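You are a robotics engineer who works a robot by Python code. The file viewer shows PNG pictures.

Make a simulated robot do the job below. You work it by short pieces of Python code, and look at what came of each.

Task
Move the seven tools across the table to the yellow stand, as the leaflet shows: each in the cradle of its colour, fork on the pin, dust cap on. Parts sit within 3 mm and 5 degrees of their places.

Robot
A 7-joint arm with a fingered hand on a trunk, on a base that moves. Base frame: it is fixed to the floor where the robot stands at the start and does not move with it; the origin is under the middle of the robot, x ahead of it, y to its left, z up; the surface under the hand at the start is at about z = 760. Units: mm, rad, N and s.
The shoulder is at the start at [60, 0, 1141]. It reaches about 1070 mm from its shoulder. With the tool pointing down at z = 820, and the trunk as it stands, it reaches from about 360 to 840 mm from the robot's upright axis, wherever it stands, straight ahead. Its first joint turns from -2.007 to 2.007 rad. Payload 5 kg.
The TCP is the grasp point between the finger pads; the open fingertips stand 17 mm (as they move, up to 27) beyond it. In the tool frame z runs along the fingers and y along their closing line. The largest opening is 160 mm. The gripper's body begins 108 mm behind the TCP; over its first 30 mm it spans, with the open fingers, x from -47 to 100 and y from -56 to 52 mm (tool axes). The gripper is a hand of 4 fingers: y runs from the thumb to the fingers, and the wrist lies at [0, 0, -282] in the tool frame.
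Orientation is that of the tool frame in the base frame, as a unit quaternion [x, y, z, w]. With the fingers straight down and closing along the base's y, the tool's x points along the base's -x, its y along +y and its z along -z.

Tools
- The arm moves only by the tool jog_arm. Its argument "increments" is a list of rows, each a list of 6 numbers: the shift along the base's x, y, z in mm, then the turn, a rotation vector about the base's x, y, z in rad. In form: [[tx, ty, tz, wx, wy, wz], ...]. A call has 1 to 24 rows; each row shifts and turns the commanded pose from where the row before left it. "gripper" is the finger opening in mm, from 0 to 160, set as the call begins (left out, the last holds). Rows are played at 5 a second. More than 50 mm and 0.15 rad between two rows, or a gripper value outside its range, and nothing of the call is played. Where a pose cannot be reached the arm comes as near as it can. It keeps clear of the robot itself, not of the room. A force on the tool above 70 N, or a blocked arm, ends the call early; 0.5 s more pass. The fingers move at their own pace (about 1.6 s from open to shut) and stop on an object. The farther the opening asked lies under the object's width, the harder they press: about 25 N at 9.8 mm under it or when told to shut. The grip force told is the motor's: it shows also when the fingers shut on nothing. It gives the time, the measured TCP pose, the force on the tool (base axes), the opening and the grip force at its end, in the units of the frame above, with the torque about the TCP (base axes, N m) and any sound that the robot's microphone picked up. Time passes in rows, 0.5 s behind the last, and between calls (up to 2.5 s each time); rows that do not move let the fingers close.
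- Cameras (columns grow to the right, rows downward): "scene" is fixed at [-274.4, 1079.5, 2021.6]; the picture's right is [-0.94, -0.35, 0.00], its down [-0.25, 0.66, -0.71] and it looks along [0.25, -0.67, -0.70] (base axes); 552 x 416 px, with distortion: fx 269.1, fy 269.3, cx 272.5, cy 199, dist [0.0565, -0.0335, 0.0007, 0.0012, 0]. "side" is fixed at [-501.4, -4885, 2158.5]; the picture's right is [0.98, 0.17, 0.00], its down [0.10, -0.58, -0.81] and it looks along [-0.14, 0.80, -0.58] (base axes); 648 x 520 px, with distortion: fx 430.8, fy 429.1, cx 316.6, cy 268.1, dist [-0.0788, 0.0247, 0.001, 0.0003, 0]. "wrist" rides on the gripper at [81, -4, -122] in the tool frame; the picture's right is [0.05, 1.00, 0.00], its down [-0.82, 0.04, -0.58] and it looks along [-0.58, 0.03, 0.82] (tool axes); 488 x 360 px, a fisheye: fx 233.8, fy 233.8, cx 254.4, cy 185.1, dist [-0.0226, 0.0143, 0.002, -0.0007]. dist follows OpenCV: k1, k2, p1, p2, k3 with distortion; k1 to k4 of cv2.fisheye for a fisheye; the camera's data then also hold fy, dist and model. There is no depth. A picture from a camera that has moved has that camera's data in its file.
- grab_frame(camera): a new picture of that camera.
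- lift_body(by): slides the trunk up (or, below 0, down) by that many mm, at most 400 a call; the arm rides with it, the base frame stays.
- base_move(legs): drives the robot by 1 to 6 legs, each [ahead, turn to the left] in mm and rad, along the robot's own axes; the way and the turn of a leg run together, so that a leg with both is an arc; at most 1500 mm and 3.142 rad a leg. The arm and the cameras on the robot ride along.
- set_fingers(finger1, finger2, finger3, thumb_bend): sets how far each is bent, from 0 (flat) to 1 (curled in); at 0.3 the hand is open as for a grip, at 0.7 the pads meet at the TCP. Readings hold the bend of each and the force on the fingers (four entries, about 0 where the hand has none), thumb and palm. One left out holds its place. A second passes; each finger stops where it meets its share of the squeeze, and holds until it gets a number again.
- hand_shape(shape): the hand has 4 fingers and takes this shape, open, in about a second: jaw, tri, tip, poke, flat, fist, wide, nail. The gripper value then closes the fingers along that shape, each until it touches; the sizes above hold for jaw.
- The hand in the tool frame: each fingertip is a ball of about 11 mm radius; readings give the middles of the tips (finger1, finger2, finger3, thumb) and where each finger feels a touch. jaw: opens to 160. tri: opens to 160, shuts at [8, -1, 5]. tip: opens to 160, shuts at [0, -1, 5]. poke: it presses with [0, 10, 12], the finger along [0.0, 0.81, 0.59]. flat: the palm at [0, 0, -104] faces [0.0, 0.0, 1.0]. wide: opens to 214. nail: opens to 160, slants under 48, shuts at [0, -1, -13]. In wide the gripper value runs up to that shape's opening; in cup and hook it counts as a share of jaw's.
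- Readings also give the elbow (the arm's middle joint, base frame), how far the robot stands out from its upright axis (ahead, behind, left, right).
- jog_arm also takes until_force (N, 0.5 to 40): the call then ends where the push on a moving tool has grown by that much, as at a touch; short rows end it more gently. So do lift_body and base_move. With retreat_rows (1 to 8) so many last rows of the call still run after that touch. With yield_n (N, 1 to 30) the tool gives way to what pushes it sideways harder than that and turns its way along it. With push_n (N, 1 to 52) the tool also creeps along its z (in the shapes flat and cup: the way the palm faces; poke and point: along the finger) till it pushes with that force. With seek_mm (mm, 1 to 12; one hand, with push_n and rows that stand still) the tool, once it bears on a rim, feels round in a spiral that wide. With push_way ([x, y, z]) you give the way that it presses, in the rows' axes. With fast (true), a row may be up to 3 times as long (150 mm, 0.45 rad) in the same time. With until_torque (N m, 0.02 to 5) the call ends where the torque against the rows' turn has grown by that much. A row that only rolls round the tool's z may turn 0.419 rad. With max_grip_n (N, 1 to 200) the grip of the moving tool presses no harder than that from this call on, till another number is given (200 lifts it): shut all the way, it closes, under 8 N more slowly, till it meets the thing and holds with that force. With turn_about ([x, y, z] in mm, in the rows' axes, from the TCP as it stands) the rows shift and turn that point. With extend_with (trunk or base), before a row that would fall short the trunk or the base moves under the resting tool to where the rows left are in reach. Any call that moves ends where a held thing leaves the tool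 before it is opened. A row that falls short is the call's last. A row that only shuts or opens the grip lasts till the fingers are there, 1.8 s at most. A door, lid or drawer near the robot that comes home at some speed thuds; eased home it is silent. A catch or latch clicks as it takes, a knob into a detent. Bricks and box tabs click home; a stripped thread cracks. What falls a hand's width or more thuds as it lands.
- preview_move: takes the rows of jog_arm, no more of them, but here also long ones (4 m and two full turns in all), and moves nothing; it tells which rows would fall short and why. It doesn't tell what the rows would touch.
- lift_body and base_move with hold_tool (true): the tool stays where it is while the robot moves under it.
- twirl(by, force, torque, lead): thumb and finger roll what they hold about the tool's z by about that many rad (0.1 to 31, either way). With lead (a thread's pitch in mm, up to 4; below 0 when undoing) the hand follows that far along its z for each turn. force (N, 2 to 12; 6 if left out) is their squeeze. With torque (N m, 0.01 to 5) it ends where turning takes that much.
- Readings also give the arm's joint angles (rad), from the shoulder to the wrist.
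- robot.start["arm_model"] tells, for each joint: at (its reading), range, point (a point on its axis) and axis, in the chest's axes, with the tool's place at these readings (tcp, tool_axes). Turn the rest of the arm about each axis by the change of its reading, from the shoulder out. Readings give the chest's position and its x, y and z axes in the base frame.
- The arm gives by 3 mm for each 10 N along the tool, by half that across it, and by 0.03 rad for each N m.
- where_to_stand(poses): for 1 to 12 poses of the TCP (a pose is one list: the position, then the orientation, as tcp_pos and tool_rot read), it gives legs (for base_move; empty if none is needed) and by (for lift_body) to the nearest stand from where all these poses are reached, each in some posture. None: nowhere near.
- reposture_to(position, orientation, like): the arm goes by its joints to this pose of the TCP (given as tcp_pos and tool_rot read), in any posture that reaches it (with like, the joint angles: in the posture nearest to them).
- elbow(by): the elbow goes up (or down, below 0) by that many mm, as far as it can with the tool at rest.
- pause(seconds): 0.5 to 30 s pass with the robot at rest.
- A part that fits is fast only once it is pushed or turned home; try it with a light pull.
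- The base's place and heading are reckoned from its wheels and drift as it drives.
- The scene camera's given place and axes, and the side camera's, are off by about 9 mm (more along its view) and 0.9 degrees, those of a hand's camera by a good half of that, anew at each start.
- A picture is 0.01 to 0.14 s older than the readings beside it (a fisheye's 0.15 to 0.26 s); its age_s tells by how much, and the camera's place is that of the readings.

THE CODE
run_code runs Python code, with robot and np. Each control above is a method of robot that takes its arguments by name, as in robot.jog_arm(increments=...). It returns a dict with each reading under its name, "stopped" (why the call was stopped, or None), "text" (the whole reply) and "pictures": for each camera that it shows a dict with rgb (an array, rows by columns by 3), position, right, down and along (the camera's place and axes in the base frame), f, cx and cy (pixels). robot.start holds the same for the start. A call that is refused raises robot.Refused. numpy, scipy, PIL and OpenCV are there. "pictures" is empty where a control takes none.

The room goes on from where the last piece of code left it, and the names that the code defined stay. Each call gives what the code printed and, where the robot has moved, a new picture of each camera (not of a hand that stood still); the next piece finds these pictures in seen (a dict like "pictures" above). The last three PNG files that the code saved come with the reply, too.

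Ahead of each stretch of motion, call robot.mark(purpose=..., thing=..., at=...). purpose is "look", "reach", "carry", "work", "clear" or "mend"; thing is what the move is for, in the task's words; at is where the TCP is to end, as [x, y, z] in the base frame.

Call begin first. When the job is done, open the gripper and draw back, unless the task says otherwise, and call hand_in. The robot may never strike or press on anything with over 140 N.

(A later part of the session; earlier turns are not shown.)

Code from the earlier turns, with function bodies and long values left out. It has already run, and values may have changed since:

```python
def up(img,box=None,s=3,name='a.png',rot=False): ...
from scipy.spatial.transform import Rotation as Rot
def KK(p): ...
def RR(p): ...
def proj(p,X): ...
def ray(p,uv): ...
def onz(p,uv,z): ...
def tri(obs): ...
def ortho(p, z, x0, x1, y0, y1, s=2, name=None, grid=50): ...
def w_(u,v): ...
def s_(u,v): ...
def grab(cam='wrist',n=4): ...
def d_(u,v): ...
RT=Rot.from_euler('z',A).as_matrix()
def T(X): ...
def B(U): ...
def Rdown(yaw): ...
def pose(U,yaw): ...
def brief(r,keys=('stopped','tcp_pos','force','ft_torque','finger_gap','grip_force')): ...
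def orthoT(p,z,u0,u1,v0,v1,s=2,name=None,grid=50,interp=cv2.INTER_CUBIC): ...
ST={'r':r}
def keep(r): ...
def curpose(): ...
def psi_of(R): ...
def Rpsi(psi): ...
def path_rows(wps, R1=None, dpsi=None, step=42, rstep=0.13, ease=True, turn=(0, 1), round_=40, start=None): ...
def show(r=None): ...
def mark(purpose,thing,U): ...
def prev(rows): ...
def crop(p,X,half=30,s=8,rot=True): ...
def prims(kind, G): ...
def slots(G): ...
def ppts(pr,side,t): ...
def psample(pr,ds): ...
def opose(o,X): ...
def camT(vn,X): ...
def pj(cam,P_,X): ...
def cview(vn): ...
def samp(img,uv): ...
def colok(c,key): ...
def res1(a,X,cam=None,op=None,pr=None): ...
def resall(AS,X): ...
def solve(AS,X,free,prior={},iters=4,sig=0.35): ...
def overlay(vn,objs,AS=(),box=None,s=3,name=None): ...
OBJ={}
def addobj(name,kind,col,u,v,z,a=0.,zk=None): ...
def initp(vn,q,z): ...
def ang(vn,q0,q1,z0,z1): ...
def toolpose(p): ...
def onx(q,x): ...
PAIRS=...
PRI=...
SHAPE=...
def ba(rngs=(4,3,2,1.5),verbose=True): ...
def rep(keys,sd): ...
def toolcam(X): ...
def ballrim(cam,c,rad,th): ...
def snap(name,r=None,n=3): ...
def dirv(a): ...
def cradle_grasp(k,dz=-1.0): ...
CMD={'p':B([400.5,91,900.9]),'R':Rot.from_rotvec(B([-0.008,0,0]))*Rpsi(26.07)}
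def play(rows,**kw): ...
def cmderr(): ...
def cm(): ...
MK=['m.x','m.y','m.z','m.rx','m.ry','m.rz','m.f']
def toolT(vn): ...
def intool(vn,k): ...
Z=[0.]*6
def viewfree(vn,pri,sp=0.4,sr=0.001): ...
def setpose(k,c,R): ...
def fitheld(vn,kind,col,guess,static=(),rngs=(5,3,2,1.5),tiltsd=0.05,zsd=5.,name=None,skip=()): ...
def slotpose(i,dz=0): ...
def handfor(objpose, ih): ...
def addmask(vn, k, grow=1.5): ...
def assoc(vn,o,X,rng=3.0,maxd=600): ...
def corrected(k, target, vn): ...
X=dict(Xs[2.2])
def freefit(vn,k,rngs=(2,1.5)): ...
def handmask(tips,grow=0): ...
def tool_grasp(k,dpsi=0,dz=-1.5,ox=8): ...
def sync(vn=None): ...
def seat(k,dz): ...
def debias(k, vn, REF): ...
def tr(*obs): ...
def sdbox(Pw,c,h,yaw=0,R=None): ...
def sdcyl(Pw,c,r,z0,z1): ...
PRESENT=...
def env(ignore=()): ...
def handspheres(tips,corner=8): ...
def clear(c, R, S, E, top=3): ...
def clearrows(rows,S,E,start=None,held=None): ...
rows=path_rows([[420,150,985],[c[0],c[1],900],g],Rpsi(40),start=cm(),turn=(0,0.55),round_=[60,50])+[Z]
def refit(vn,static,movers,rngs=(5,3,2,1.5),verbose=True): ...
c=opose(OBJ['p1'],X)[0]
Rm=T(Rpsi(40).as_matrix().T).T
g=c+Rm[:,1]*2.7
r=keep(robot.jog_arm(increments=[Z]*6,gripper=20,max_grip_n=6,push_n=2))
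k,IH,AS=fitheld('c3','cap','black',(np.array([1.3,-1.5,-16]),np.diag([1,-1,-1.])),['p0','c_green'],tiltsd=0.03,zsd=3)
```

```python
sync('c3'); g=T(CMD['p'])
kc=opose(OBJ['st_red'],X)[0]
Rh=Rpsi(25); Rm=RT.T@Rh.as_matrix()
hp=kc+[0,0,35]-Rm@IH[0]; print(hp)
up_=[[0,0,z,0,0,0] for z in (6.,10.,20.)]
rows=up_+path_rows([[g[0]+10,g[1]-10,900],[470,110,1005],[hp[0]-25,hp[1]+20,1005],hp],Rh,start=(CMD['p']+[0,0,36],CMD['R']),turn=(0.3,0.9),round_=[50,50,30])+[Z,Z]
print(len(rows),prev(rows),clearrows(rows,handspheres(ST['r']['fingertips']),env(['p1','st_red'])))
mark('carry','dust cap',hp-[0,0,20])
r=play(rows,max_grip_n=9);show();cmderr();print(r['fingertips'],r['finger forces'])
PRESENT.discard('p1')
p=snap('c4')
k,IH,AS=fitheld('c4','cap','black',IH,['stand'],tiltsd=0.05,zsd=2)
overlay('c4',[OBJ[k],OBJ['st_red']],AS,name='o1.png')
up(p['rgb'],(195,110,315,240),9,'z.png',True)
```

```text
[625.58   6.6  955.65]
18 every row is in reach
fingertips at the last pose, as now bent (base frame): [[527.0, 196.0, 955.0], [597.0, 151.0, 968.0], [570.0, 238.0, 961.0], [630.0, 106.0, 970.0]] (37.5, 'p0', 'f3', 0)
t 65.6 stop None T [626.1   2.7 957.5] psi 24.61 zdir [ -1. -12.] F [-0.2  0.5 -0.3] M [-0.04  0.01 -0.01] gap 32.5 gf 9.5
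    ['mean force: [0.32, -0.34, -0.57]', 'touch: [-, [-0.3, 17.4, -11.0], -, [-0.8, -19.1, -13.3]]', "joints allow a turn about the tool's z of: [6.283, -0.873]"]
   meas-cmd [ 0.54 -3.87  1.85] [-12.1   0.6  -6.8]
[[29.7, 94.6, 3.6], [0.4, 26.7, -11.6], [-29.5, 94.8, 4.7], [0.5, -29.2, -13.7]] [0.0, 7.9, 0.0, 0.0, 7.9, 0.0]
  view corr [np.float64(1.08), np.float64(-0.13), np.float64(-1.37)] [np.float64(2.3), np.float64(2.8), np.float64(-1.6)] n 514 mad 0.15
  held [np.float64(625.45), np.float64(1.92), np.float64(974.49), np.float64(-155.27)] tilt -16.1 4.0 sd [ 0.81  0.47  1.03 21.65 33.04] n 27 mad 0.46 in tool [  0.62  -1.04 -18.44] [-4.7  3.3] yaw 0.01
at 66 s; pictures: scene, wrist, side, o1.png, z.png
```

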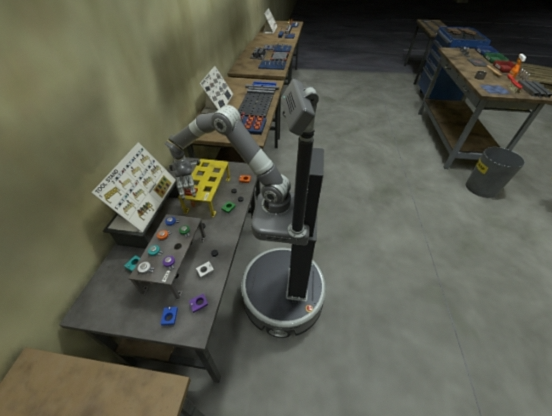

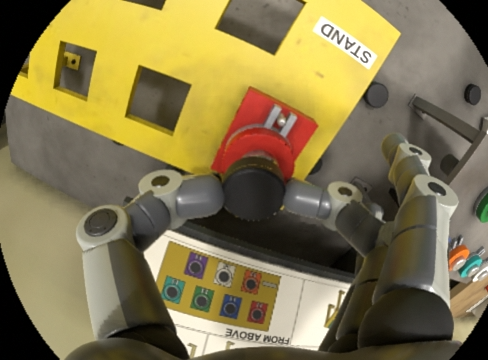

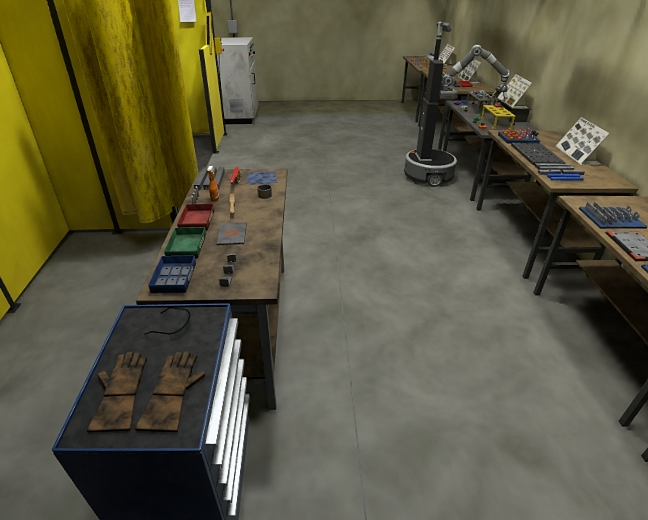

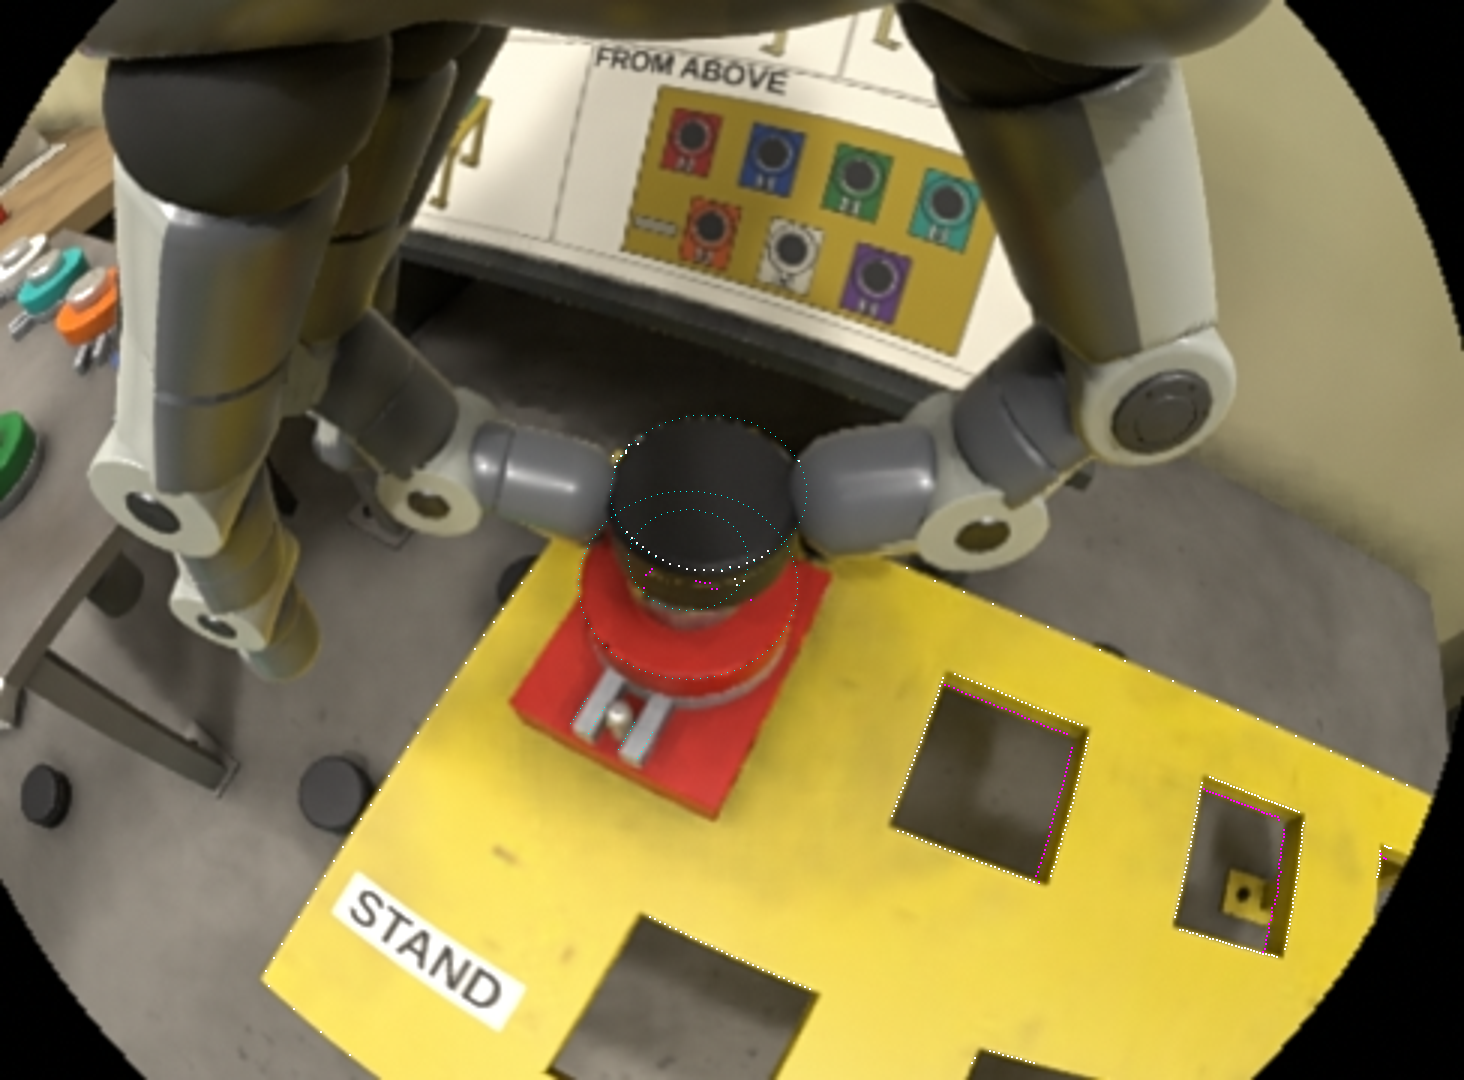

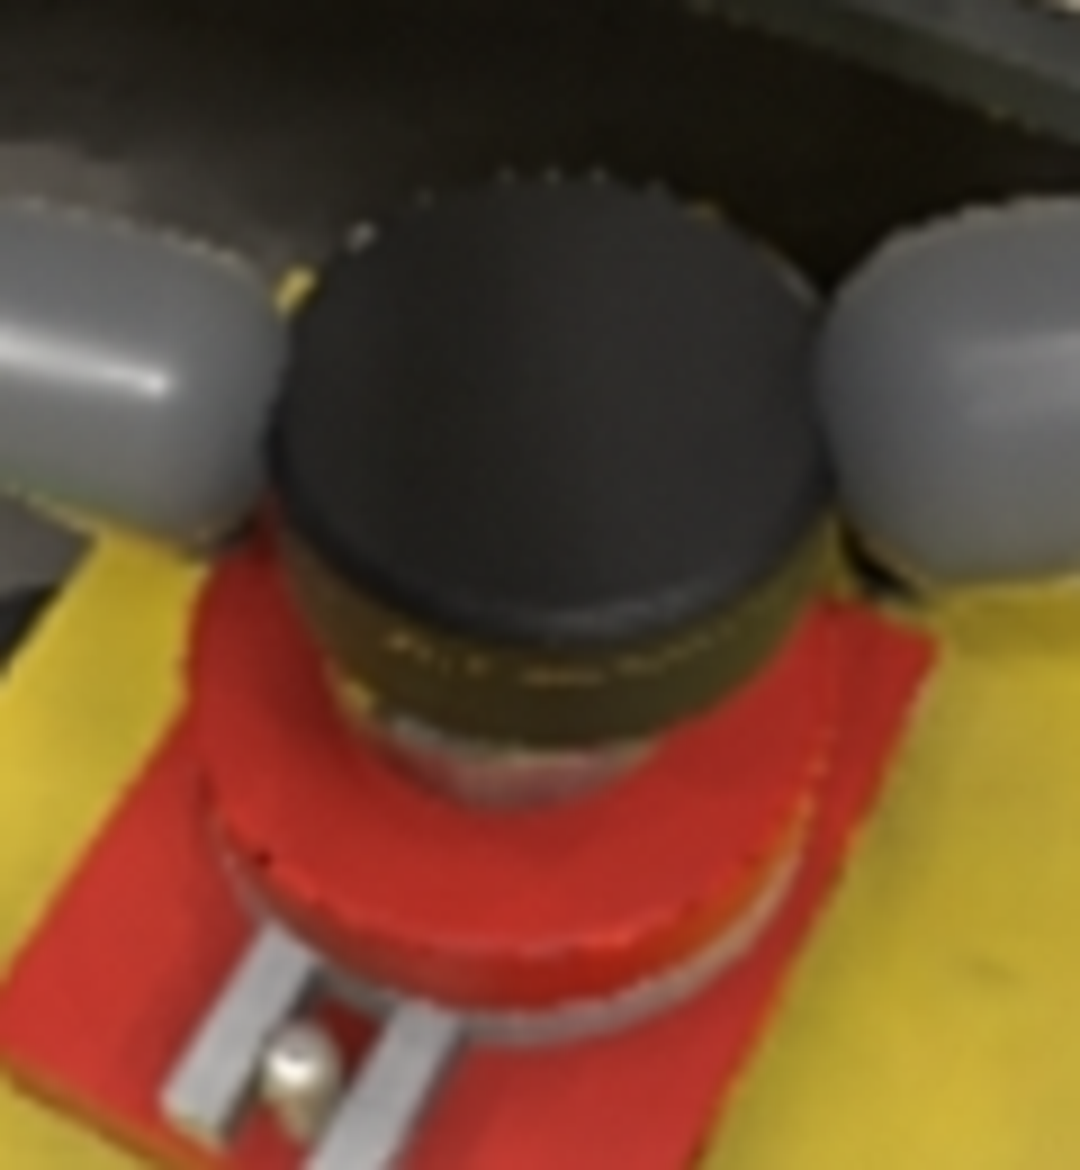

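```python
src=open('fit2.py').read()
src=src.replace("if key=='black': return (m[...,0]<85)&(sat<0.3)","if key=='black': return (m[...,0]<85)&((sat<0.3)|(m[...,0]<62))")
src=src.replace("if key in('black',): k&=np.where(crease,cout.mean(1)<cin.mean(1),cout.mean(1)>cin.mean(1))","if key in('black',) and not o.get('anypol'): k&=np.where(crease,cout.mean(1)<cin.mean(1),cout.mean(1)>cin.mean(1))")
src=src.replace("k=(sc.max(1)>0)&(b_>5)&","k=(sc.max(1)>0)&(b_>(3 if o.get('anypol') else 5))&")
open('fit3.py','w').write(src); exec(src)
def fitheld(vn,kind,col,guess,static=(),rngs=(5,3,2,1.5),tiltsd=0.05,zsd=5.,name=None,skip=()):
    k=name or 'h_'+vn; o=dict(name=k,kind=kind,col=col,tilt=True,skip=skip,anypol=kind=='cap'); OBJ[k]=o
    for s in('x','y','z','rx','ry','rz'): X.pop(vn+'.'+s,None)
    c,R=toolT(vn); setpose(k,c+R@guess[0],R@guess[1]); addmask(vn,k,2.5)
    pri={}; AS0=[]
    if static:
        fr=viewfree(vn,pri,0.8,0.0015)
        for rg in (4,3,2,1.5):
            AS0=[a for s in static for a in assoc(vn,OBJ[s],X,rg)]
            if AS0: sd0,r0=solve(AS0,X,fr,pri,2)
        if AS0: print('  view corr',[round(float(X[vn+'.'+s]),2) for s in 'xyz'],[round(float(X[vn+'.r'+s])*1000,1) for s in 'xyz'],'n',len(r0),'mad %.2f'%(np.median(np.abs(r0))*1.48))
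    c,R=toolT(vn); setpose(k,c+R@guess[0],R@guess[1])
    pri={k+'.rx':(X[k+'.rx'],tiltsd),k+'.ry':(X[k+'.ry'],tiltsd),k+'.z':(X[k+'.z'],zsd)}
    fr=[k+'.'+s for s in ['u','v','z','rx','ry']+(['a'] if kind!='cap' else [])]
    for rg in rngs:
        AS1=assoc(vn,o,X,rg); sd,r=solve(AS1,X,fr,pri,2)
    ih=intool(vn,k); addmask(vn,k)
    print('  held',[round(float(X[k+'.'+s]),2) for s in 'uvza'],'tilt',round(X[k+'.rx']*1000,1),round(X[k+'.ry']*1000,1),'sd',np.round([sd[f]*(1000 if f[-2:] in('rx','ry') else 1) for f in fr],2),'n',len(r),'mad %.2f'%(np.median(np.abs(r))*1.48),'in tool',ih[0],np.round(ih[1][:2,2]*1000,1),'yaw %.2f'%np.degrees(np.arctan2(ih[1][1,0],ih[1][0,0])))
    return k,ih,AS0+AS1
k,IH0,AS=fitheld('c3','cap','black',(np.array([1.3,0,-17]),np.diag([1,-1,-1.])),['p0','c_green'],tiltsd=0.03,zsd=3,rngs=(2,1.5))
k,IH,AS=fitheld('c4','cap','black',IH0,['stand'],tiltsd=0.02,zsd=0.5,rngs=(2,1.5,1.5))
o=OBJ['st_red']; o['tilt']=False; X['st_red.rx']=X['st_red.ry']=0.; o['z']='zt'; X['st_red.a']=180.7
AS2=[a for v in('t6','c4') for a in assoc(v,o,X,1.5)]; solve(AS2,X,['st_red.u','st_red.v','st_red.a']); print([X['st_red.'+s] for s in 'uva'])
overlay('c4',[OBJ[k],OBJ['st_red']],AS+AS2,box=(195,110,315,240),s=9,name='o1.png')
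```

```text
view corr [-0.36, 0.32, -0.21] [-0.2, 0.2, 0.3] n 51 mad 0.13
  held [365.67, 194.22, 776.39, -139.88] tilt -2.3 8.6 sd [ 0.18  0.18  0.29 11.15 11.81] n 79 mad 0.22 in tool [  1.26   0.02 -17.37] [-15.3   6.8] yaw 0.01
  view corr [0.96, -0.14, -1.39] [2.4, 2.1, -1.6] n 498 mad 0.15
  held [624.54, 2.94, 973.35, -155.27] tilt -58.7 -21.1 sd [ 0.16  0.13  0.27 11.44  8.28] n 77 mad 0.40 in tool [  0.96   0.25 -17.28] [-0.4 52.3] yaw 0.01
[np.float64(624.6014961180588), np.float64(6.042436707428038), np.float64(180.59419659357962)]
at 66 s; pictures: o1.png
```

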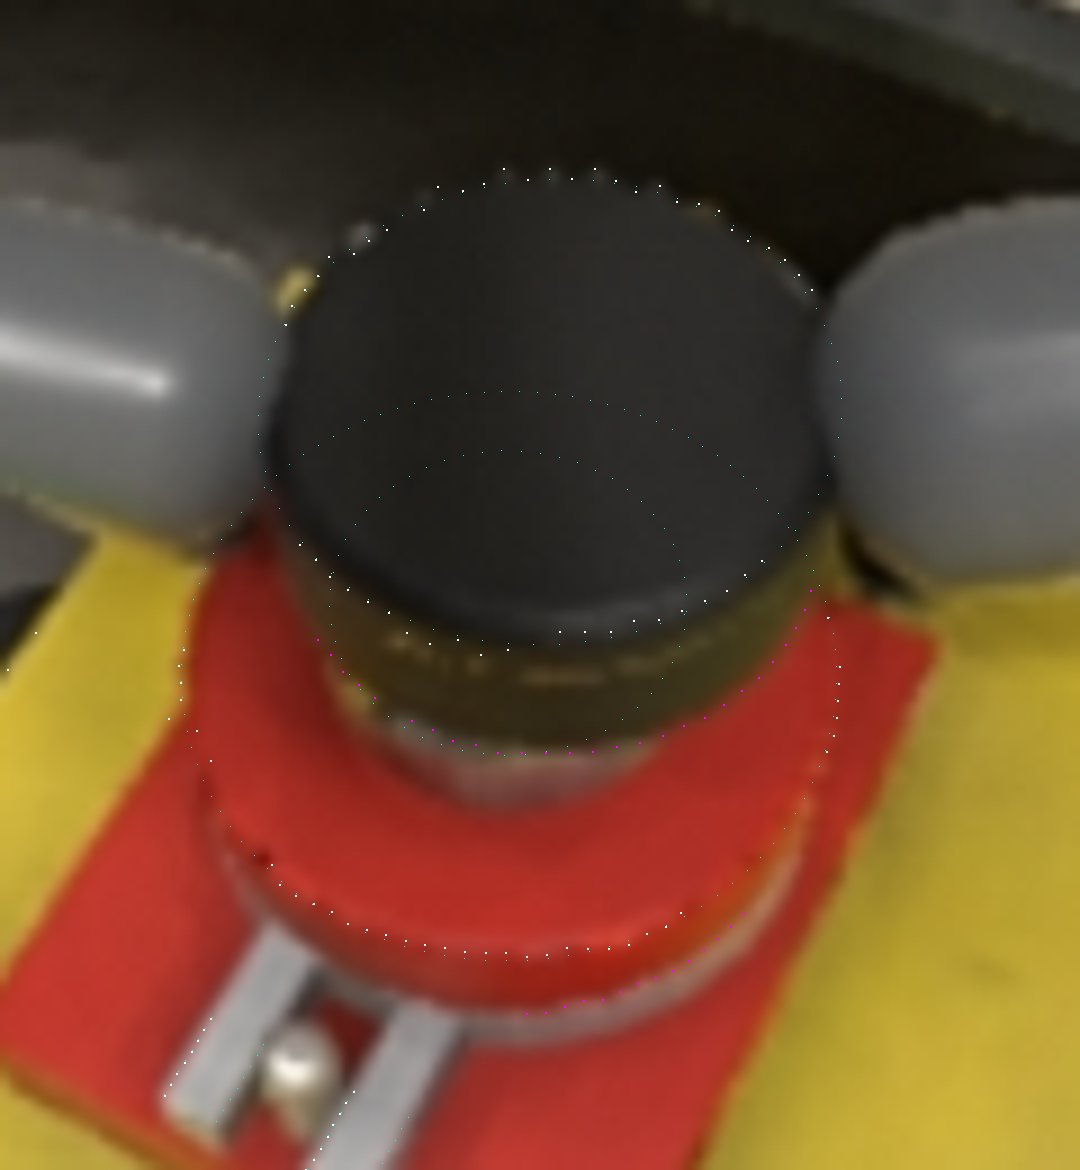

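```python
def ihmake(c,zx,zy):
    z=np.array([zx,zy,-1.]);z/=np.linalg.norm(z); x=np.array([1.,0,0]);x-=z*(x@z);x/=np.linalg.norm(x)
    return np.array(c,float),np.stack([x,np.cross(z,x),z],1)
def setheld(k,vn,ih):
    c,R=toolT(vn); setpose(k,c+R@ih[0],R@ih[1])
IH=ihmake([1.0,-0.1,-17.3],-0.003,0.025); setheld('h_c4','c4',IH)
sync('c4')
tp,tR=corrected('h_c4',seat('st_red',15),'c4');print(tp,T(CMD['p']))
mark('carry','dust cap',tp)
rows=path_rows([tp+[0,0,14]],tR,start=cm(),step=3,ease=False)+[Z]
r=play(rows);show();cmderr()
p=snap('c5')
k,IH5,AS=fitheld('c5','cap','black',IH,['stand'],tiltsd=0.01,zsd=0.3,rngs=(2,1.5,1.5))
c,R=opose(OBJ[k],X);print('bottom',c-14*R[:,2]); c,R=toolT('c5'); print('by hand',c+R@(IH[0]-14*IH[1][:,2]))
```

```text
[625.33   6.97 935.29] [625.51   2.92 956.07]
t 66.6 stop None T [625.7   8.5 950.3] psi 24.61 zdir [-6. 17.] F [ 0.6  0.1 -0.1] M [ 0.01 -0.02 -0.01] gap 32.5 gf 9.0
    ['touch: [-, [-0.6, 17.7, -11.9], -, [0.1, -19.1, -13.8]]', "joints allow a turn about the tool's z of: [6.283, -0.873]"]
   meas-cmd [0.33 1.57 1.01] [-6.5 -1.7 -2.3]
  view corr [-0.3, 0.07, 0.48] [0.7, -0.6, -1.8] n 470 mad 0.14
  held [624.15, 7.03, 966.06, -155.38] tilt -12.9 -13.0 sd [0.14 0.12 0.21 8.46 7.1 ] n 76 mad 0.51 in tool [  0.95   0.28 -17.23] [ 3.4 36.3] yaw -0.01
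bottom [624.34   6.85 952.06]
by hand [624.3    6.58 952.12]
at 67 s; pictures: scene, wrist, side
```

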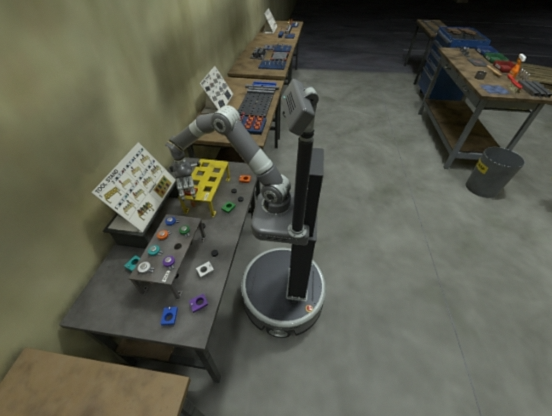

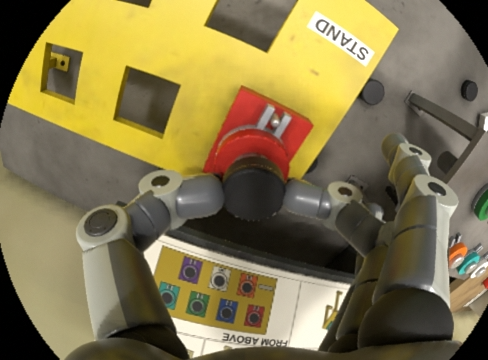

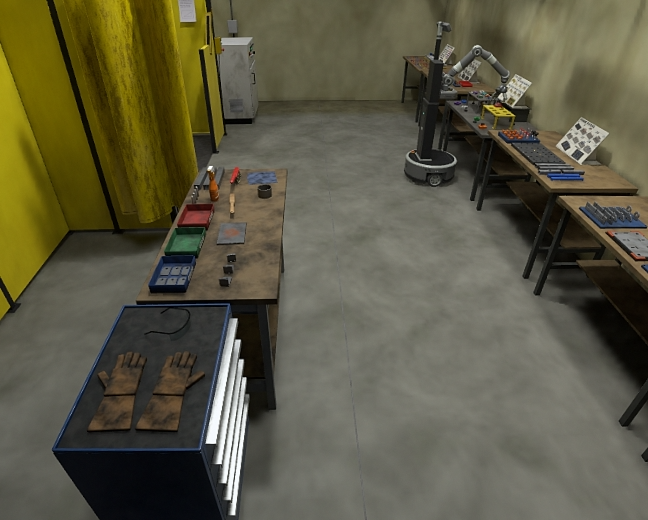

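```python
rows=[list(map(float,np.r_[B([0.3,-0.6,-2.5]),0,0,0]))]+[[0,0,-2.5,0,0,0]]*6
r=play(rows,until_force=5);show();print(r['fingertips'],r['finger forces'])
p=snap('c6')
k,IH6,AS=fitheld('c6','cap','black',IH,['stand'],tiltsd=0.02,zsd=1,rngs=(2,1.5,1.5))
up(p['rgb'],(195,110,315,240),9,'z.png',True)
```

```text
t 68.7 stop stopped in row 7: the force on the tool changed by as much as was asked; the commanded pose now lies on the row's line, as far along as the tool got T [625.9   6.7 934.8] psi 24.61 zdir [-4. 18.] F [ 0.  -0.9  1.6] M [ 0.03 -0.01  0.01] gap 33.1 gf 8.8
    ['touch: [-, [-0.2, 19.2, -11.7], -, [0.3, -18.9, -14.0]]', "joints allow a turn about the tool's z of: [6.283, -0.873]", 'heard: snap', "stopped in row 7: the force on the tool changed by as much as was asked; the commanded pose now lies on the row's line, as far along as the tool got"]
[[29.7, 94.6, 3.6], [0.4, 26.7, -11.6], [-29.5, 94.8, 4.7], [0.5, -29.2, -13.7]] [0.0, 8.8, 0.0, 0.0, 10.1, 0.0]
  view corr [-1.22, -1.32, -0.2] [-0.4, 0.9, -0.1] n 447 mad 0.15
  held [624.24, 6.17, 951.49, -155.33] tilt 16.5 -52.1 sd [ 0.17  0.14  0.28 10.29  8.04] n 79 mad 0.33 in tool [  1.48   0.08 -17.94] [48.6 25.8] yaw -0.06
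at 69 s; pictures: scene, wrist, side, z.png
```

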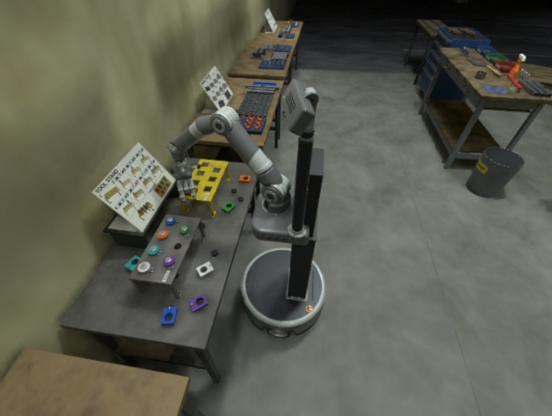

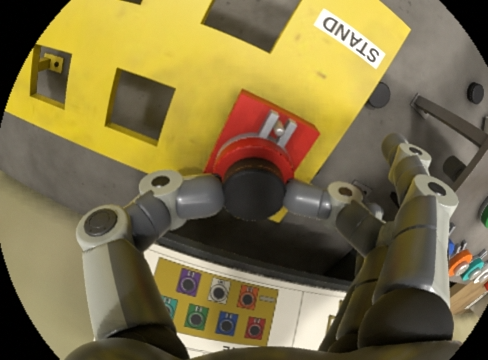

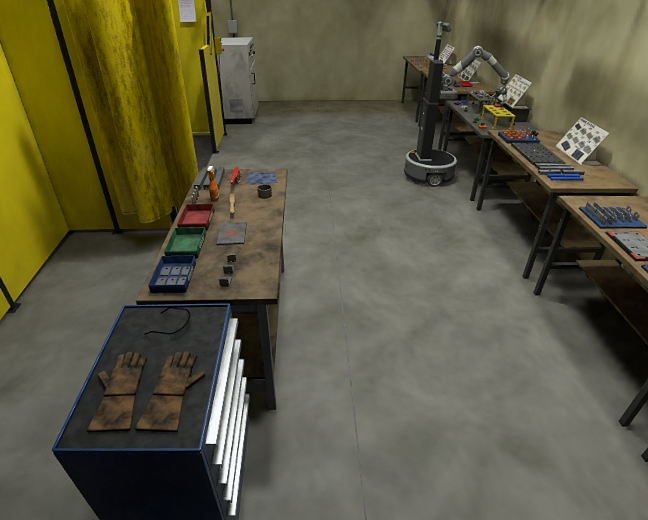

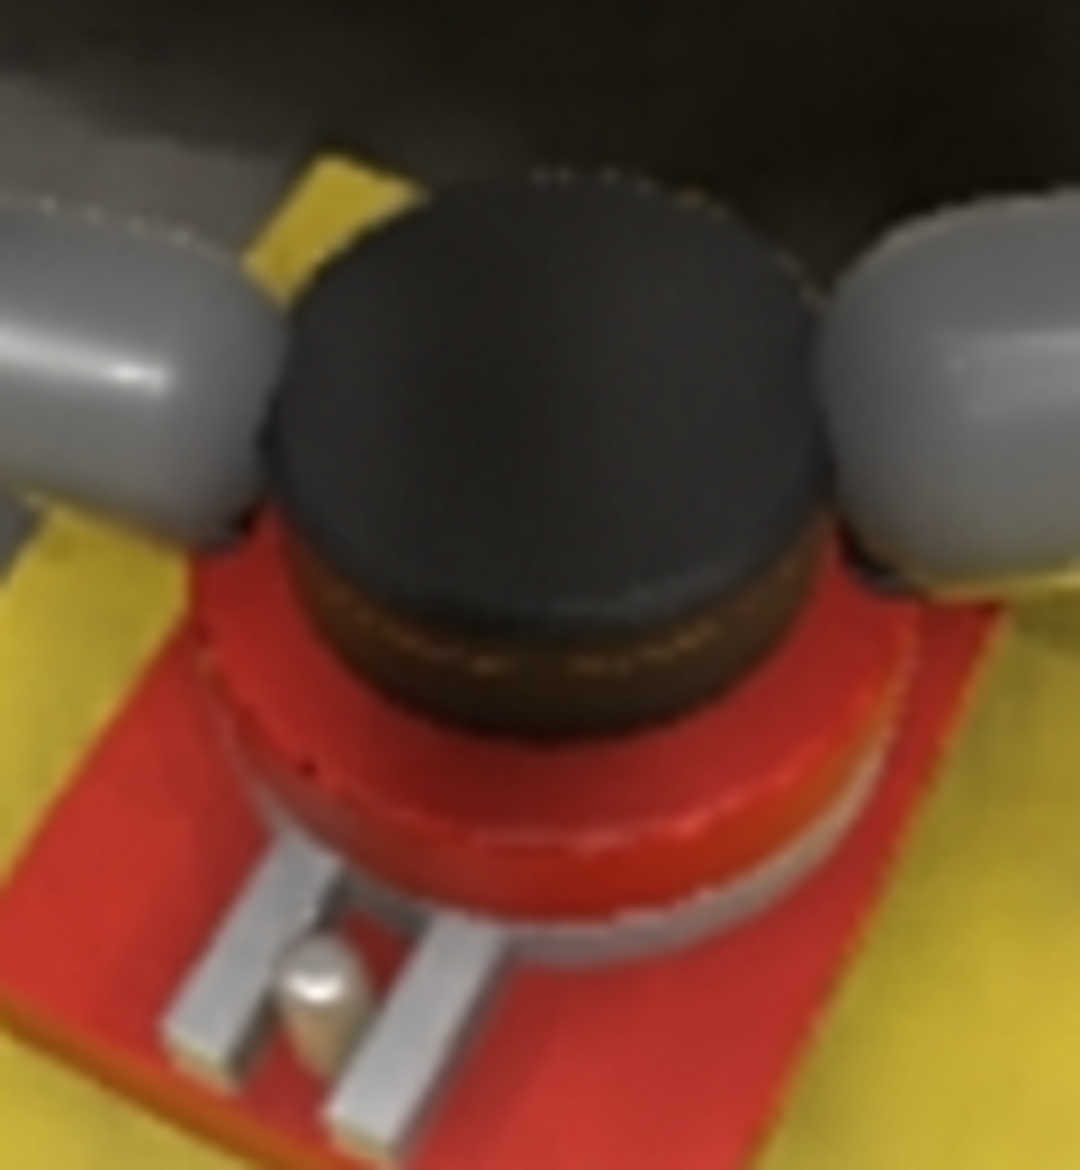

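```python
sync()
mark('clear','dust cap',[590,110,1010])
r=play([Z],gripper=47);show()
r=play(path_rows([[625,8,985],[590,110,1015]],Rpsi(10),start=cm(),turn=(0.3,1)));show();cmderr()
OBJ['st_red']['capped']=True
mark('reach','blue cradle',[476,677,786])
r=keep(robot.hand_shape(shape='jaw'));show()
p=snap('c7')
PRI['zc']=(786.1,0.25)
PAIRS['c1']=['p1','c_green','p0']; PAIRS['c4']=['stand']; PAIRS['c7']=['stand','p2','p3','t_blue','t_green']
AS,sd=ba((3,2,1.5),False); rep(MK+SHAPE,sd)
o=addobj('sp_red','cap','black',X['st_red.u'],X['st_red.v'],X['zt']+14); o['anypol']=True
overlay('c7',[OBJ[k] for k in PAIRS['c7']+['sp_red']],name='o1.png')
JAW=lambda gap:[[30,gap/2+10,6],[0,gap/2+10,6],[-30,gap/2+10,6],[0,-gap/2-12.5,4]]
for k in('c_blue','c_green','c_teal','c_orange','c_white','c_purple'):
    g,psi=cradle_grasp(k,-0.3); E=env([k])
    print(k,g,[(round(float(ps)),min(clear(g+[0,0,dz],Rpsi(ps),handspheres(JAW(78)),E,1)[0] for dz in range(0,170,10))) for ps in(psi,(psi+360)%360-180)])
for ps in(0,180):
  for gap in(54,64,70):
    c,R=slotpose(1,15.7); print(ps,gap,clear(c+[-7,0,2],Rpsi(ps),handspheres(JAW(gap)),{k:v for k,v in env().items() if k!='stand'},2))
```

```text
t 70.2 stop None T [627.4   8.4 933.5] psi 24.61 zdir [-4. 18.] F [-0.4  0.1 -0.1] M [-0.   -0.01 -0.01] gap 48.4 gf 0.0
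    ['mean force: [-0.26, -0.67, 0.82]', "joints allow a turn about the tool's z of: [6.283, -0.873]"]
t 72.0 stop None T [ 591.7  111.9 1013.4] psi 10.06 zdir [0. 6.] F [ 0.7  0.6 -0.6] M [ 0.02  0.01 -0.01] gap 48.4 gf 0.0
    ["joints allow a turn about the tool's z of: [6.283, -1.047]"]
   meas-cmd [ 1.68  1.88 -1.6 ] [ 6.  -0.1  1.1]
t 72.9 stop None T [ 591.6  112.  1013.3] psi 10.06 zdir [2. 4.] F [ 0.4  0.2 -0.2] M [0.02 0.01 0.01] gap 158.9 gf 0.1
m.x=1.20(0.32)  m.y=-1.52(0.49)  m.z=-0.37(0.38)  m.rx=0.0062(0.0007)  m.ry=0.0013(0.0010)  m.rz=0.0046(0.0007)  m.f=-0.0009(0.0004)  cW=57.47(0.07)  cF=42.77(0.05)  cT=15.63(0.08)  cH=25.47(0.10)  cR=18.92(0.03)  sW=49.02(0.06)  sT=9.94(0.08)  sP=93.85(0.09)  sQ=95.64(0.09)  s0=-147.17(0.15)  s1=51.56(0.07)  s2=-335.39(0.37)  s3=53.43(0.07)  tR=25.68(0.03)  tT=11.16(0.10)  kR=13.31(0.06)  kH=8.68(0.08)  fI=4.02(0.06)  fO=8.70(0.06)  fZ=-12.01(0.12)  pR=18.57(0.04)  pH=13.36(0.10)  zc=786.11(0.25)  zt=936.49(0.32)  zp=775.00(0.28)
c_blue [475.7  677.77 785.81] [(103, (-10.2, 'rl3', 'cam')), (-77, (30.3, 'rl3', 'body'))]
c_green [405.93 -23.49 785.81] [(-114, (-14.5, 'stand', 'f1')), (66, (-9.0, 'stand', 'thumb'))]
c_teal [775.55 446.62 785.81] [(-112, (16.6, 'rim', 'f3')), (68, (-8.8, 'rim', 'cam'))]
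c_orange [ 371.   -319.    785.81] [(-180, (9.0, 'stand', 'cam')), (0, (52.0, 'p4', 'f3'))]
c_white [397.94 428.87 785.81] [(44, (4.0, 'rack', 'body')), (-136, (-6.5, 'rack', 'cam'))]
c_purple [369.13 599.24 785.81] [(-140, (22.8, 'rl3', 'f1')), (40, (30.7, 'rl3', 'body'))]
0 54 [(7.2, 'st_red', 'f2'), (12.0, 's_red', 'f1')]
0 64 [(4.4, 'st_red', 'f2'), (8.1, 's_red', 'f1')]
0 70 [(2.5, 'st_red', 'f2'), (5.7, 's_red', 'f1')]
180 54 [(7.6, 'st_red', 'thumb'), (10.8, 's_red', 'thumb')]
180 64 [(4.8, 'st_red', 'thumb'), (6.6, 's_red', 'thumb')]
180 70 [(2.7, 'st_red', 'thumb'), (4.1, 's_red', 'thumb')]
at 73 s; pictures: scene, wrist, side, o1.png
```

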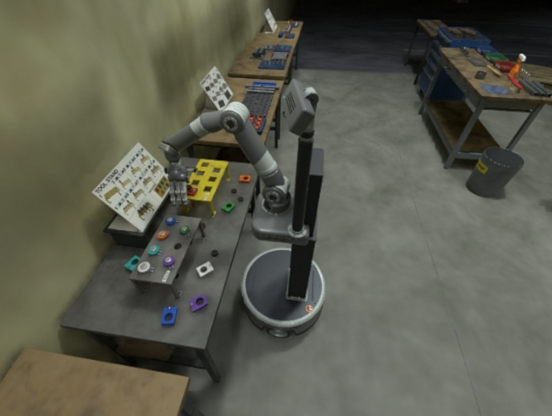

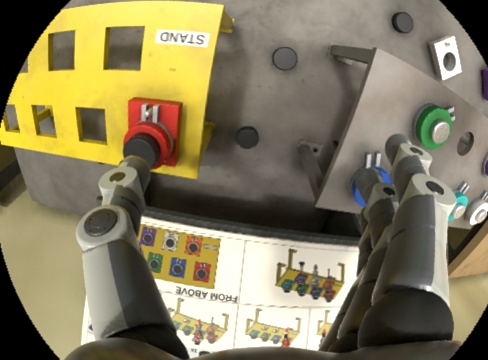

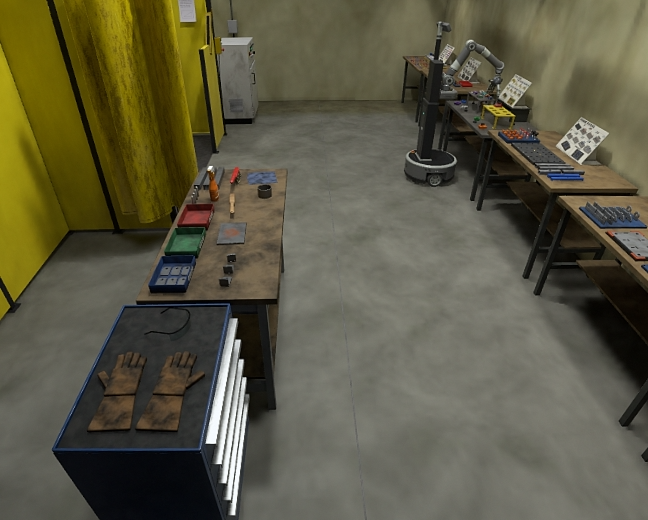

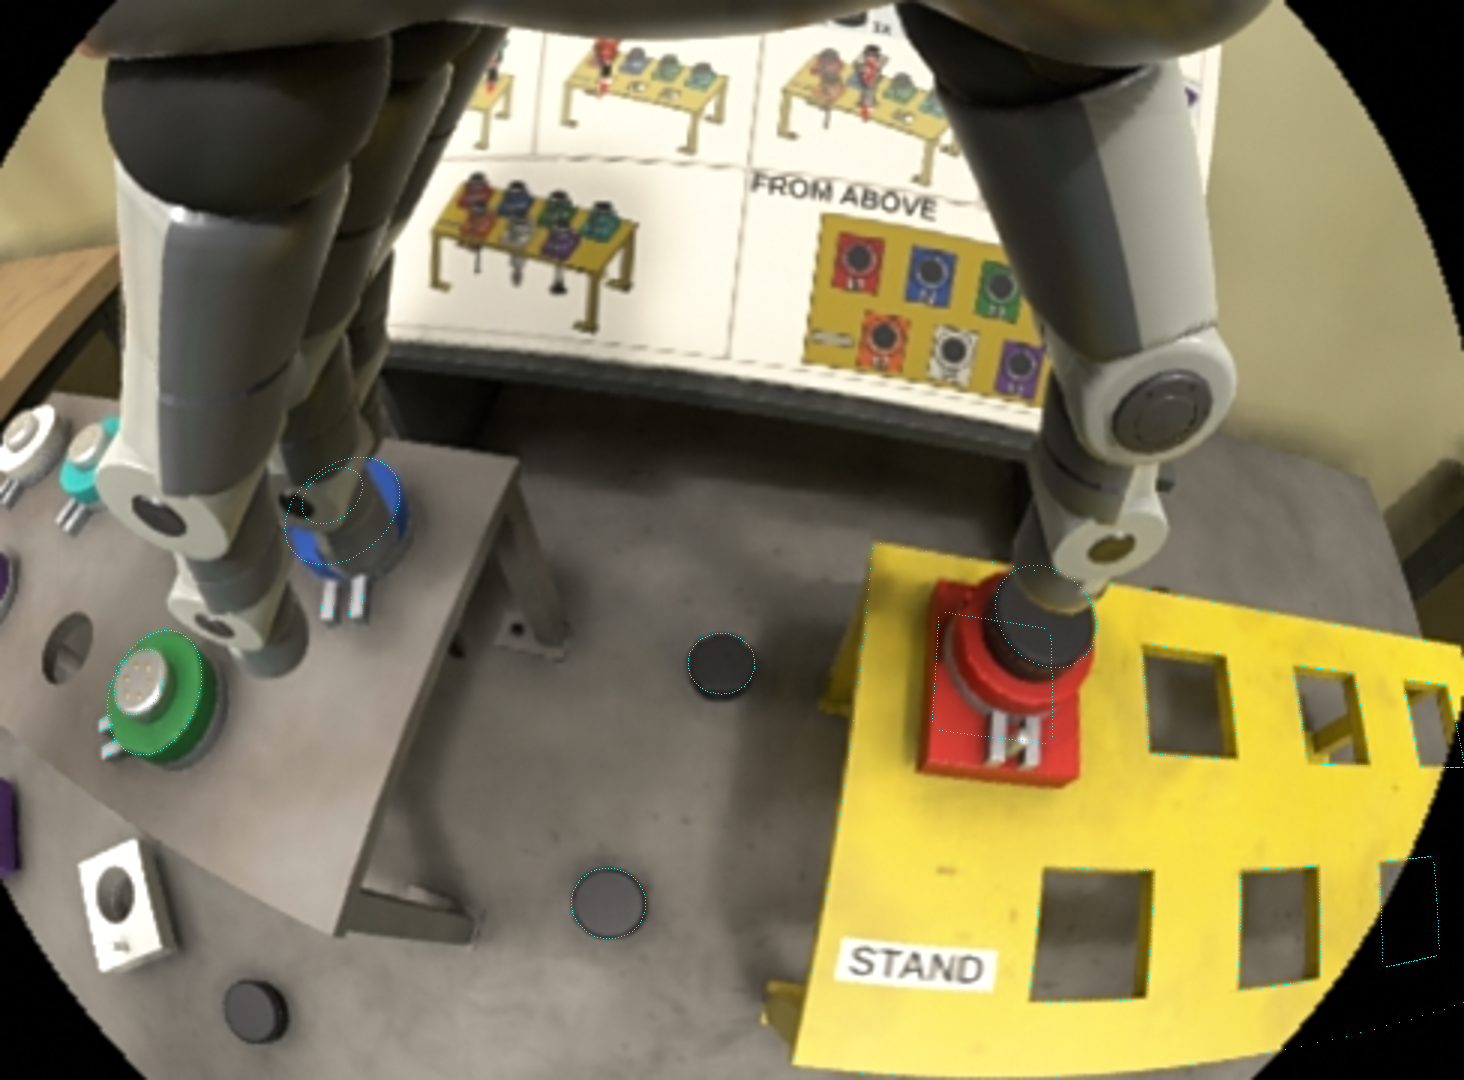

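```python
def go(rows,E=None,tips=None,held=None,minclear=4,dry=False,**kw):
    txt=''
    for i in range(0,1):
        rr=rows if len(rows)<=24 else None
        if rr is None:
            # merge rows pairwise for the preview
            rr=[]
            for j in range(0,len(rows),2):
                a=np.array(rows[j]); b=np.array(rows[j+1]) if j+1<len(rows) else np.zeros(6)
                rr.append(list(map(float,np.r_[a[:3]+b[:3],(Rot.from_rotvec(b[3:])*Rot.from_rotvec(a[3:])).as_rotvec()])))
        txt=prev(rr)
    cl=clearrows(rows,handspheres(tips or ST['r']['fingertips']),E,held=held) if E is not None else (99,)
    ok=txt.startswith('every row is in reach') and cl[0]>=minclear
    print('plan',len(rows),'rows;',txt.split('\n')[0] if txt.startswith('every') else txt,'; clear',cl)
    if dry: return None
    if not ok: raise RuntimeError('plan not ok')
    r=play(rows,**kw); show(); cmderr()
    if r['stopped'] and 'until_force' not in kw: raise RuntimeError('stopped')
    return r
def wrap(a): return (a+180)%360-180
def cradle_grasp(k,dz=-0.3,flip=False):
    o=OBJ[k]; c,R=opose(o,X); a=X[k+'.a']; psi=wrap(a-180+(180 if flip else 0))
    ty=T(Rpsi(psi).as_matrix()[:,1])
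    return c+dirv(a)*7+ty*0.7+np.array([0,0,dz]),psi
sync('c7')
g,psi=cradle_grasp('c_blue',flip=True);print(g,psi)
mark('reach','blue cradle',g)
rows=path_rows([[g[0]+10,g[1]+5,1015],g+[0,0,30]],Rpsi(psi),start=cm(),turn=(0.0,0.7),round_=70)+[Z]
r=go(rows,env(['c_blue']),JAW(84),gripper=80)
p=snap('d1')
AS=refit('d1',['c_purple'],['c_blue'])
overlay('d1',[OBJ[k] for k in ['c_purple','c_blue']],AS,name='o1.png');print(r['joint angles'])
```

```text
[477.36 678.16 785.81] -76.790759232791
plan 21 rows; every row is in reach ; clear (33.3, 'rack', 'body', 19)
t 77.4 stop None T [478.4 676.3 817.7] psi -76.59 zdir [1. 1.] F [ 0.6  0.4 -0.3] M [0.02 0.04 0.02] gap 80.6 gf 0.0
    ["joints allow a turn about the tool's z of: [3.665, -3.84]"]
   meas-cmd [ 1.08 -1.87  1.89] [ 1.4 -1.4  3.5]
  view corr [-0.49, -2.41, 0.93] [-1.5, 2.0, 1.0] n 333 mad 0.26
   c_blue [476.05, 685.08, -76.99] moved [0.98 0.26] n 289 in tool [ 9.42  0.47 32.39]
[-0.899, 0.969, -0.017, 1.316, -0.248, 1.002, 0.403]
at 77 s; pictures: scene, wrist, side, o1.png
```

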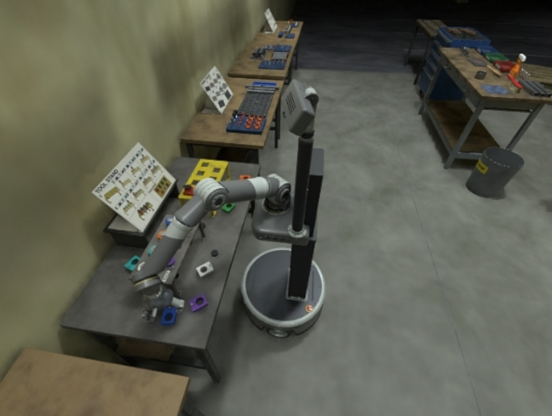

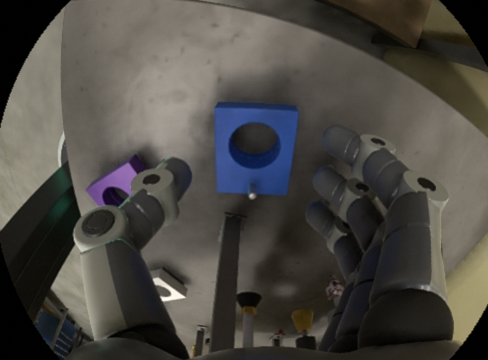

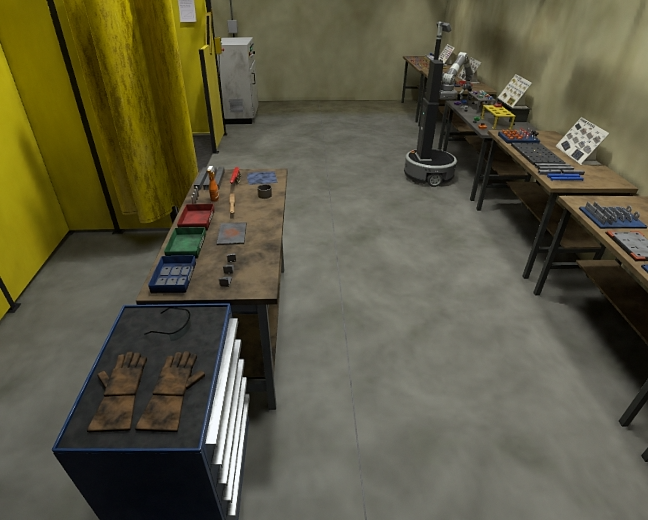

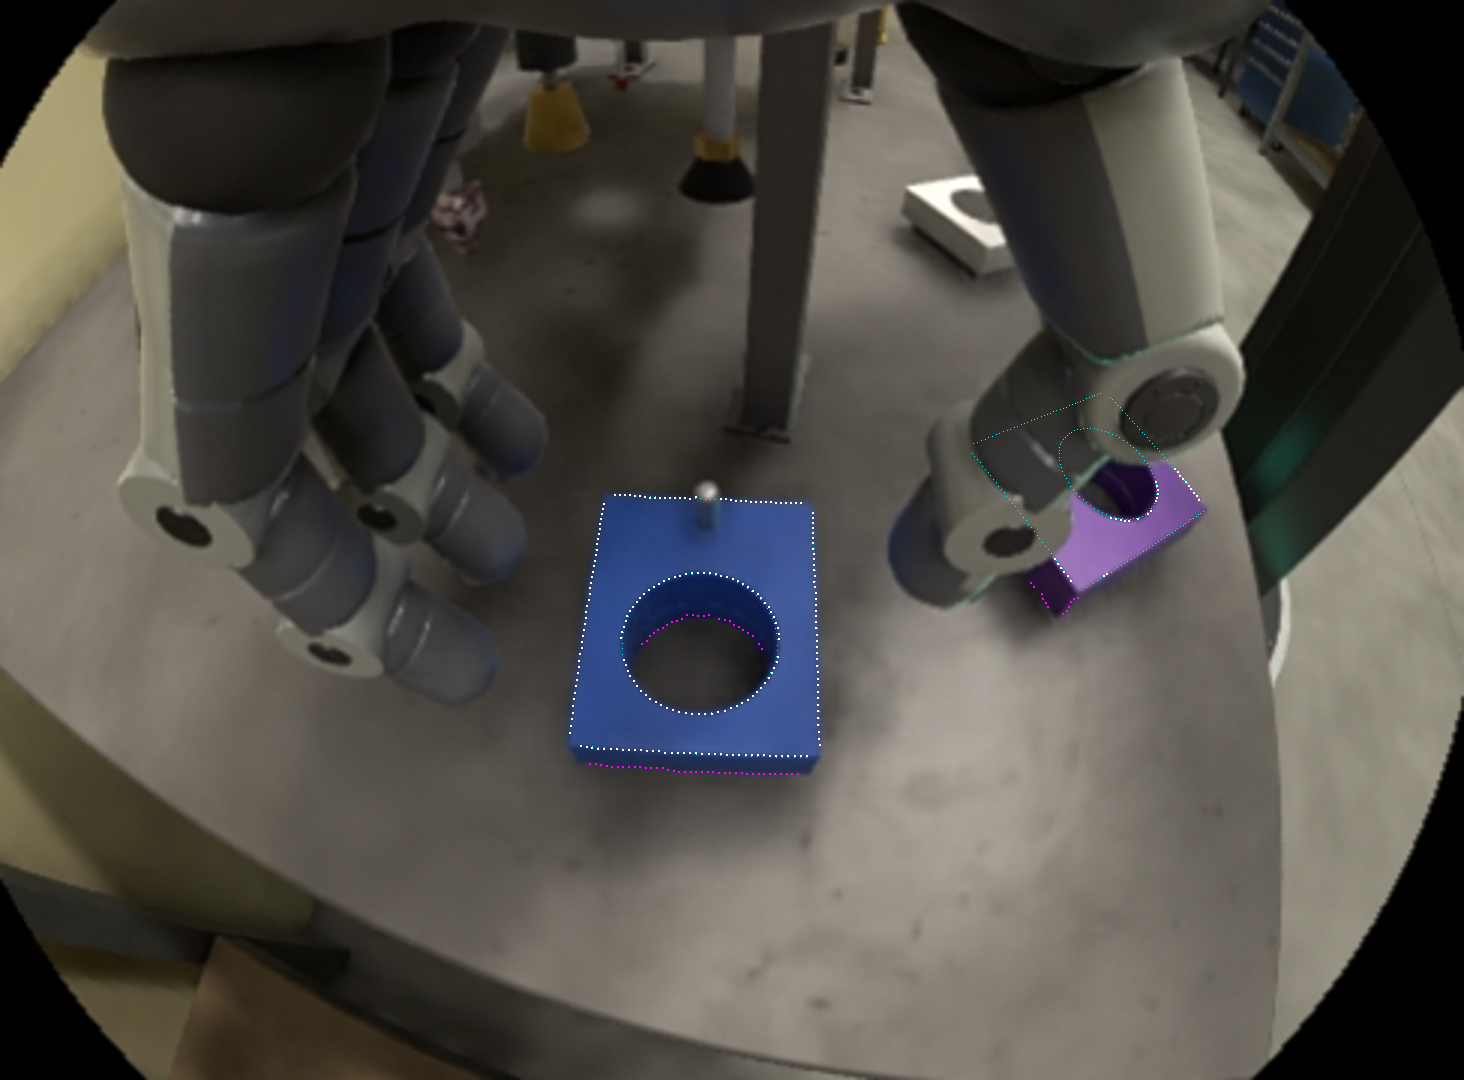

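```python
PAIRS['d1']=['c_blue','c_purple','c_white']
AS,sd=ba((3,2),False); rep(MK,sd); rep([k for k in sd if k.startswith('d1')],sd)
def pick_cradle(k,vn,vn2,static,flip=False,Rg=None,shift=0,guard=False):
    sync(vn); g,psi=cradle_grasp(k,flip=flip); g=g+dirv(X[k+'.a'])*shift
    Rg=Rg or Rpsi(psi)
    rows=path_rows([g+[0,0,14],g],Rg,start=cm(),step=12,turn=(0,0.6),round_=6)
    r=play(rows,**({'until_force':6} if guard else {}));show();cmderr()
    if r['stopped']: raise RuntimeError('stopped')
    snap(vn2); old=opose(OBJ[k],X)[0]; refit(vn2,static,[k])
    ih=intool(vn2,k)
    if np.linalg.norm(opose(OBJ[k],X)[0]-old)>2.5 or abs(ih[0][1])>3.5 or abs(ih[0][2])>3: raise RuntimeError('not where expected')
    r=play([Z],gripper=46,max_grip_n=16);show();print(r['fingertips'],r['finger forces'],r.get('touch'))
    snap(vn2+'g'); kk,ih,AS=fitheld(vn2+'g','cradle',OBJ[k]['col'],ih,static)
    PRESENT.discard(k); return kk,ih,AS
k,IH,AS=pick_cradle('c_blue','d1','d2',['c_purple','c_white'],flip=True)
overlay('d2g',[OBJ[k]],AS,name='o1.png')
```

```text
m.x=1.14(0.24)  m.y=-0.47(0.29)  m.z=-0.14(0.35)  m.rx=0.0064(0.0006)  m.ry=0.0011(0.0009)  m.rz=0.0047(0.0006)  m.f=-0.0009(0.0004)
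d1.x=-0.16(0.36)  d1.y=-0.34(0.37)  d1.z=0.55(0.19)  d1.rx=-0.0014(0.0006)  d1.ry=0.0004(0.0008)  d1.rz=0.0024(0.0007)
t 78.8 stop None T [476.3 678.5 786. ] psi -77.16 zdir [-1. -1.] F [ 0.8 -1.  -0.3] M [-0.02  0.01  0.05] gap 80.6 gf 0.1
    ["joints allow a turn about the tool's z of: [3.491, -3.84]"]
   meas-cmd [-2.92 -1.02  0.2 ] [-1.4  1.4 -4.2]
  view corr [0.01, 0.91, 0.59] [0.7, 0.4, 0.5] n 352 mad 0.26
   c_blue [477.25, 686.36, -76.97] moved [0.27 0.22] n 289 in tool [6.12 0.97 0.21]
t 80.1 stop None T [476.3 678.8 785.5] psi -77.16 zdir [-3. -0.] F [ 0.   0.  -0.1] M [-0.02  0.02 -0.01] gap 53.8 gf 16.0
    ['mean force: [0.01, -0.09, 0.13]', 'touch: [[30.1, 29.4, 5.7], [0.5, 28.7, 6.2], [-30.2, 28.5, 6.5], [-0.4, -29.1, 3.9]]', "joints allow a turn about the tool's z of: [3.491, -3.84]"]
[[29.5, 37.3, 6.1], [0.2, 36.8, 6.2], [-30.1, 37.2, 6.1], [0.4, -38.6, 4.2]] [5.1, 5.3, 4.8, 0.1, 15.0, 0.1] [[30.1, 29.4, 5.7], [0.5, 28.7, 6.2], [-30.2, 28.5, 6.5], [-0.4, -29.1, 3.9]]
  view corr [-0.04, -0.25, 0.35] [-0.1, 0.2, 0.7] n 103 mad 0.21
  held [476.14, 686.04, 786.07, -77.21] tilt -2.8 -1.5 sd [0.04 0.09 0.16 2.43 3.48 0.1 ] n 240 mad 0.26 in tool [ 6.65  0.06 -1.15] [ 0.8 -1.6] yaw -179.91
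at 80 s; pictures: scene, wrist, side, o1.png
```

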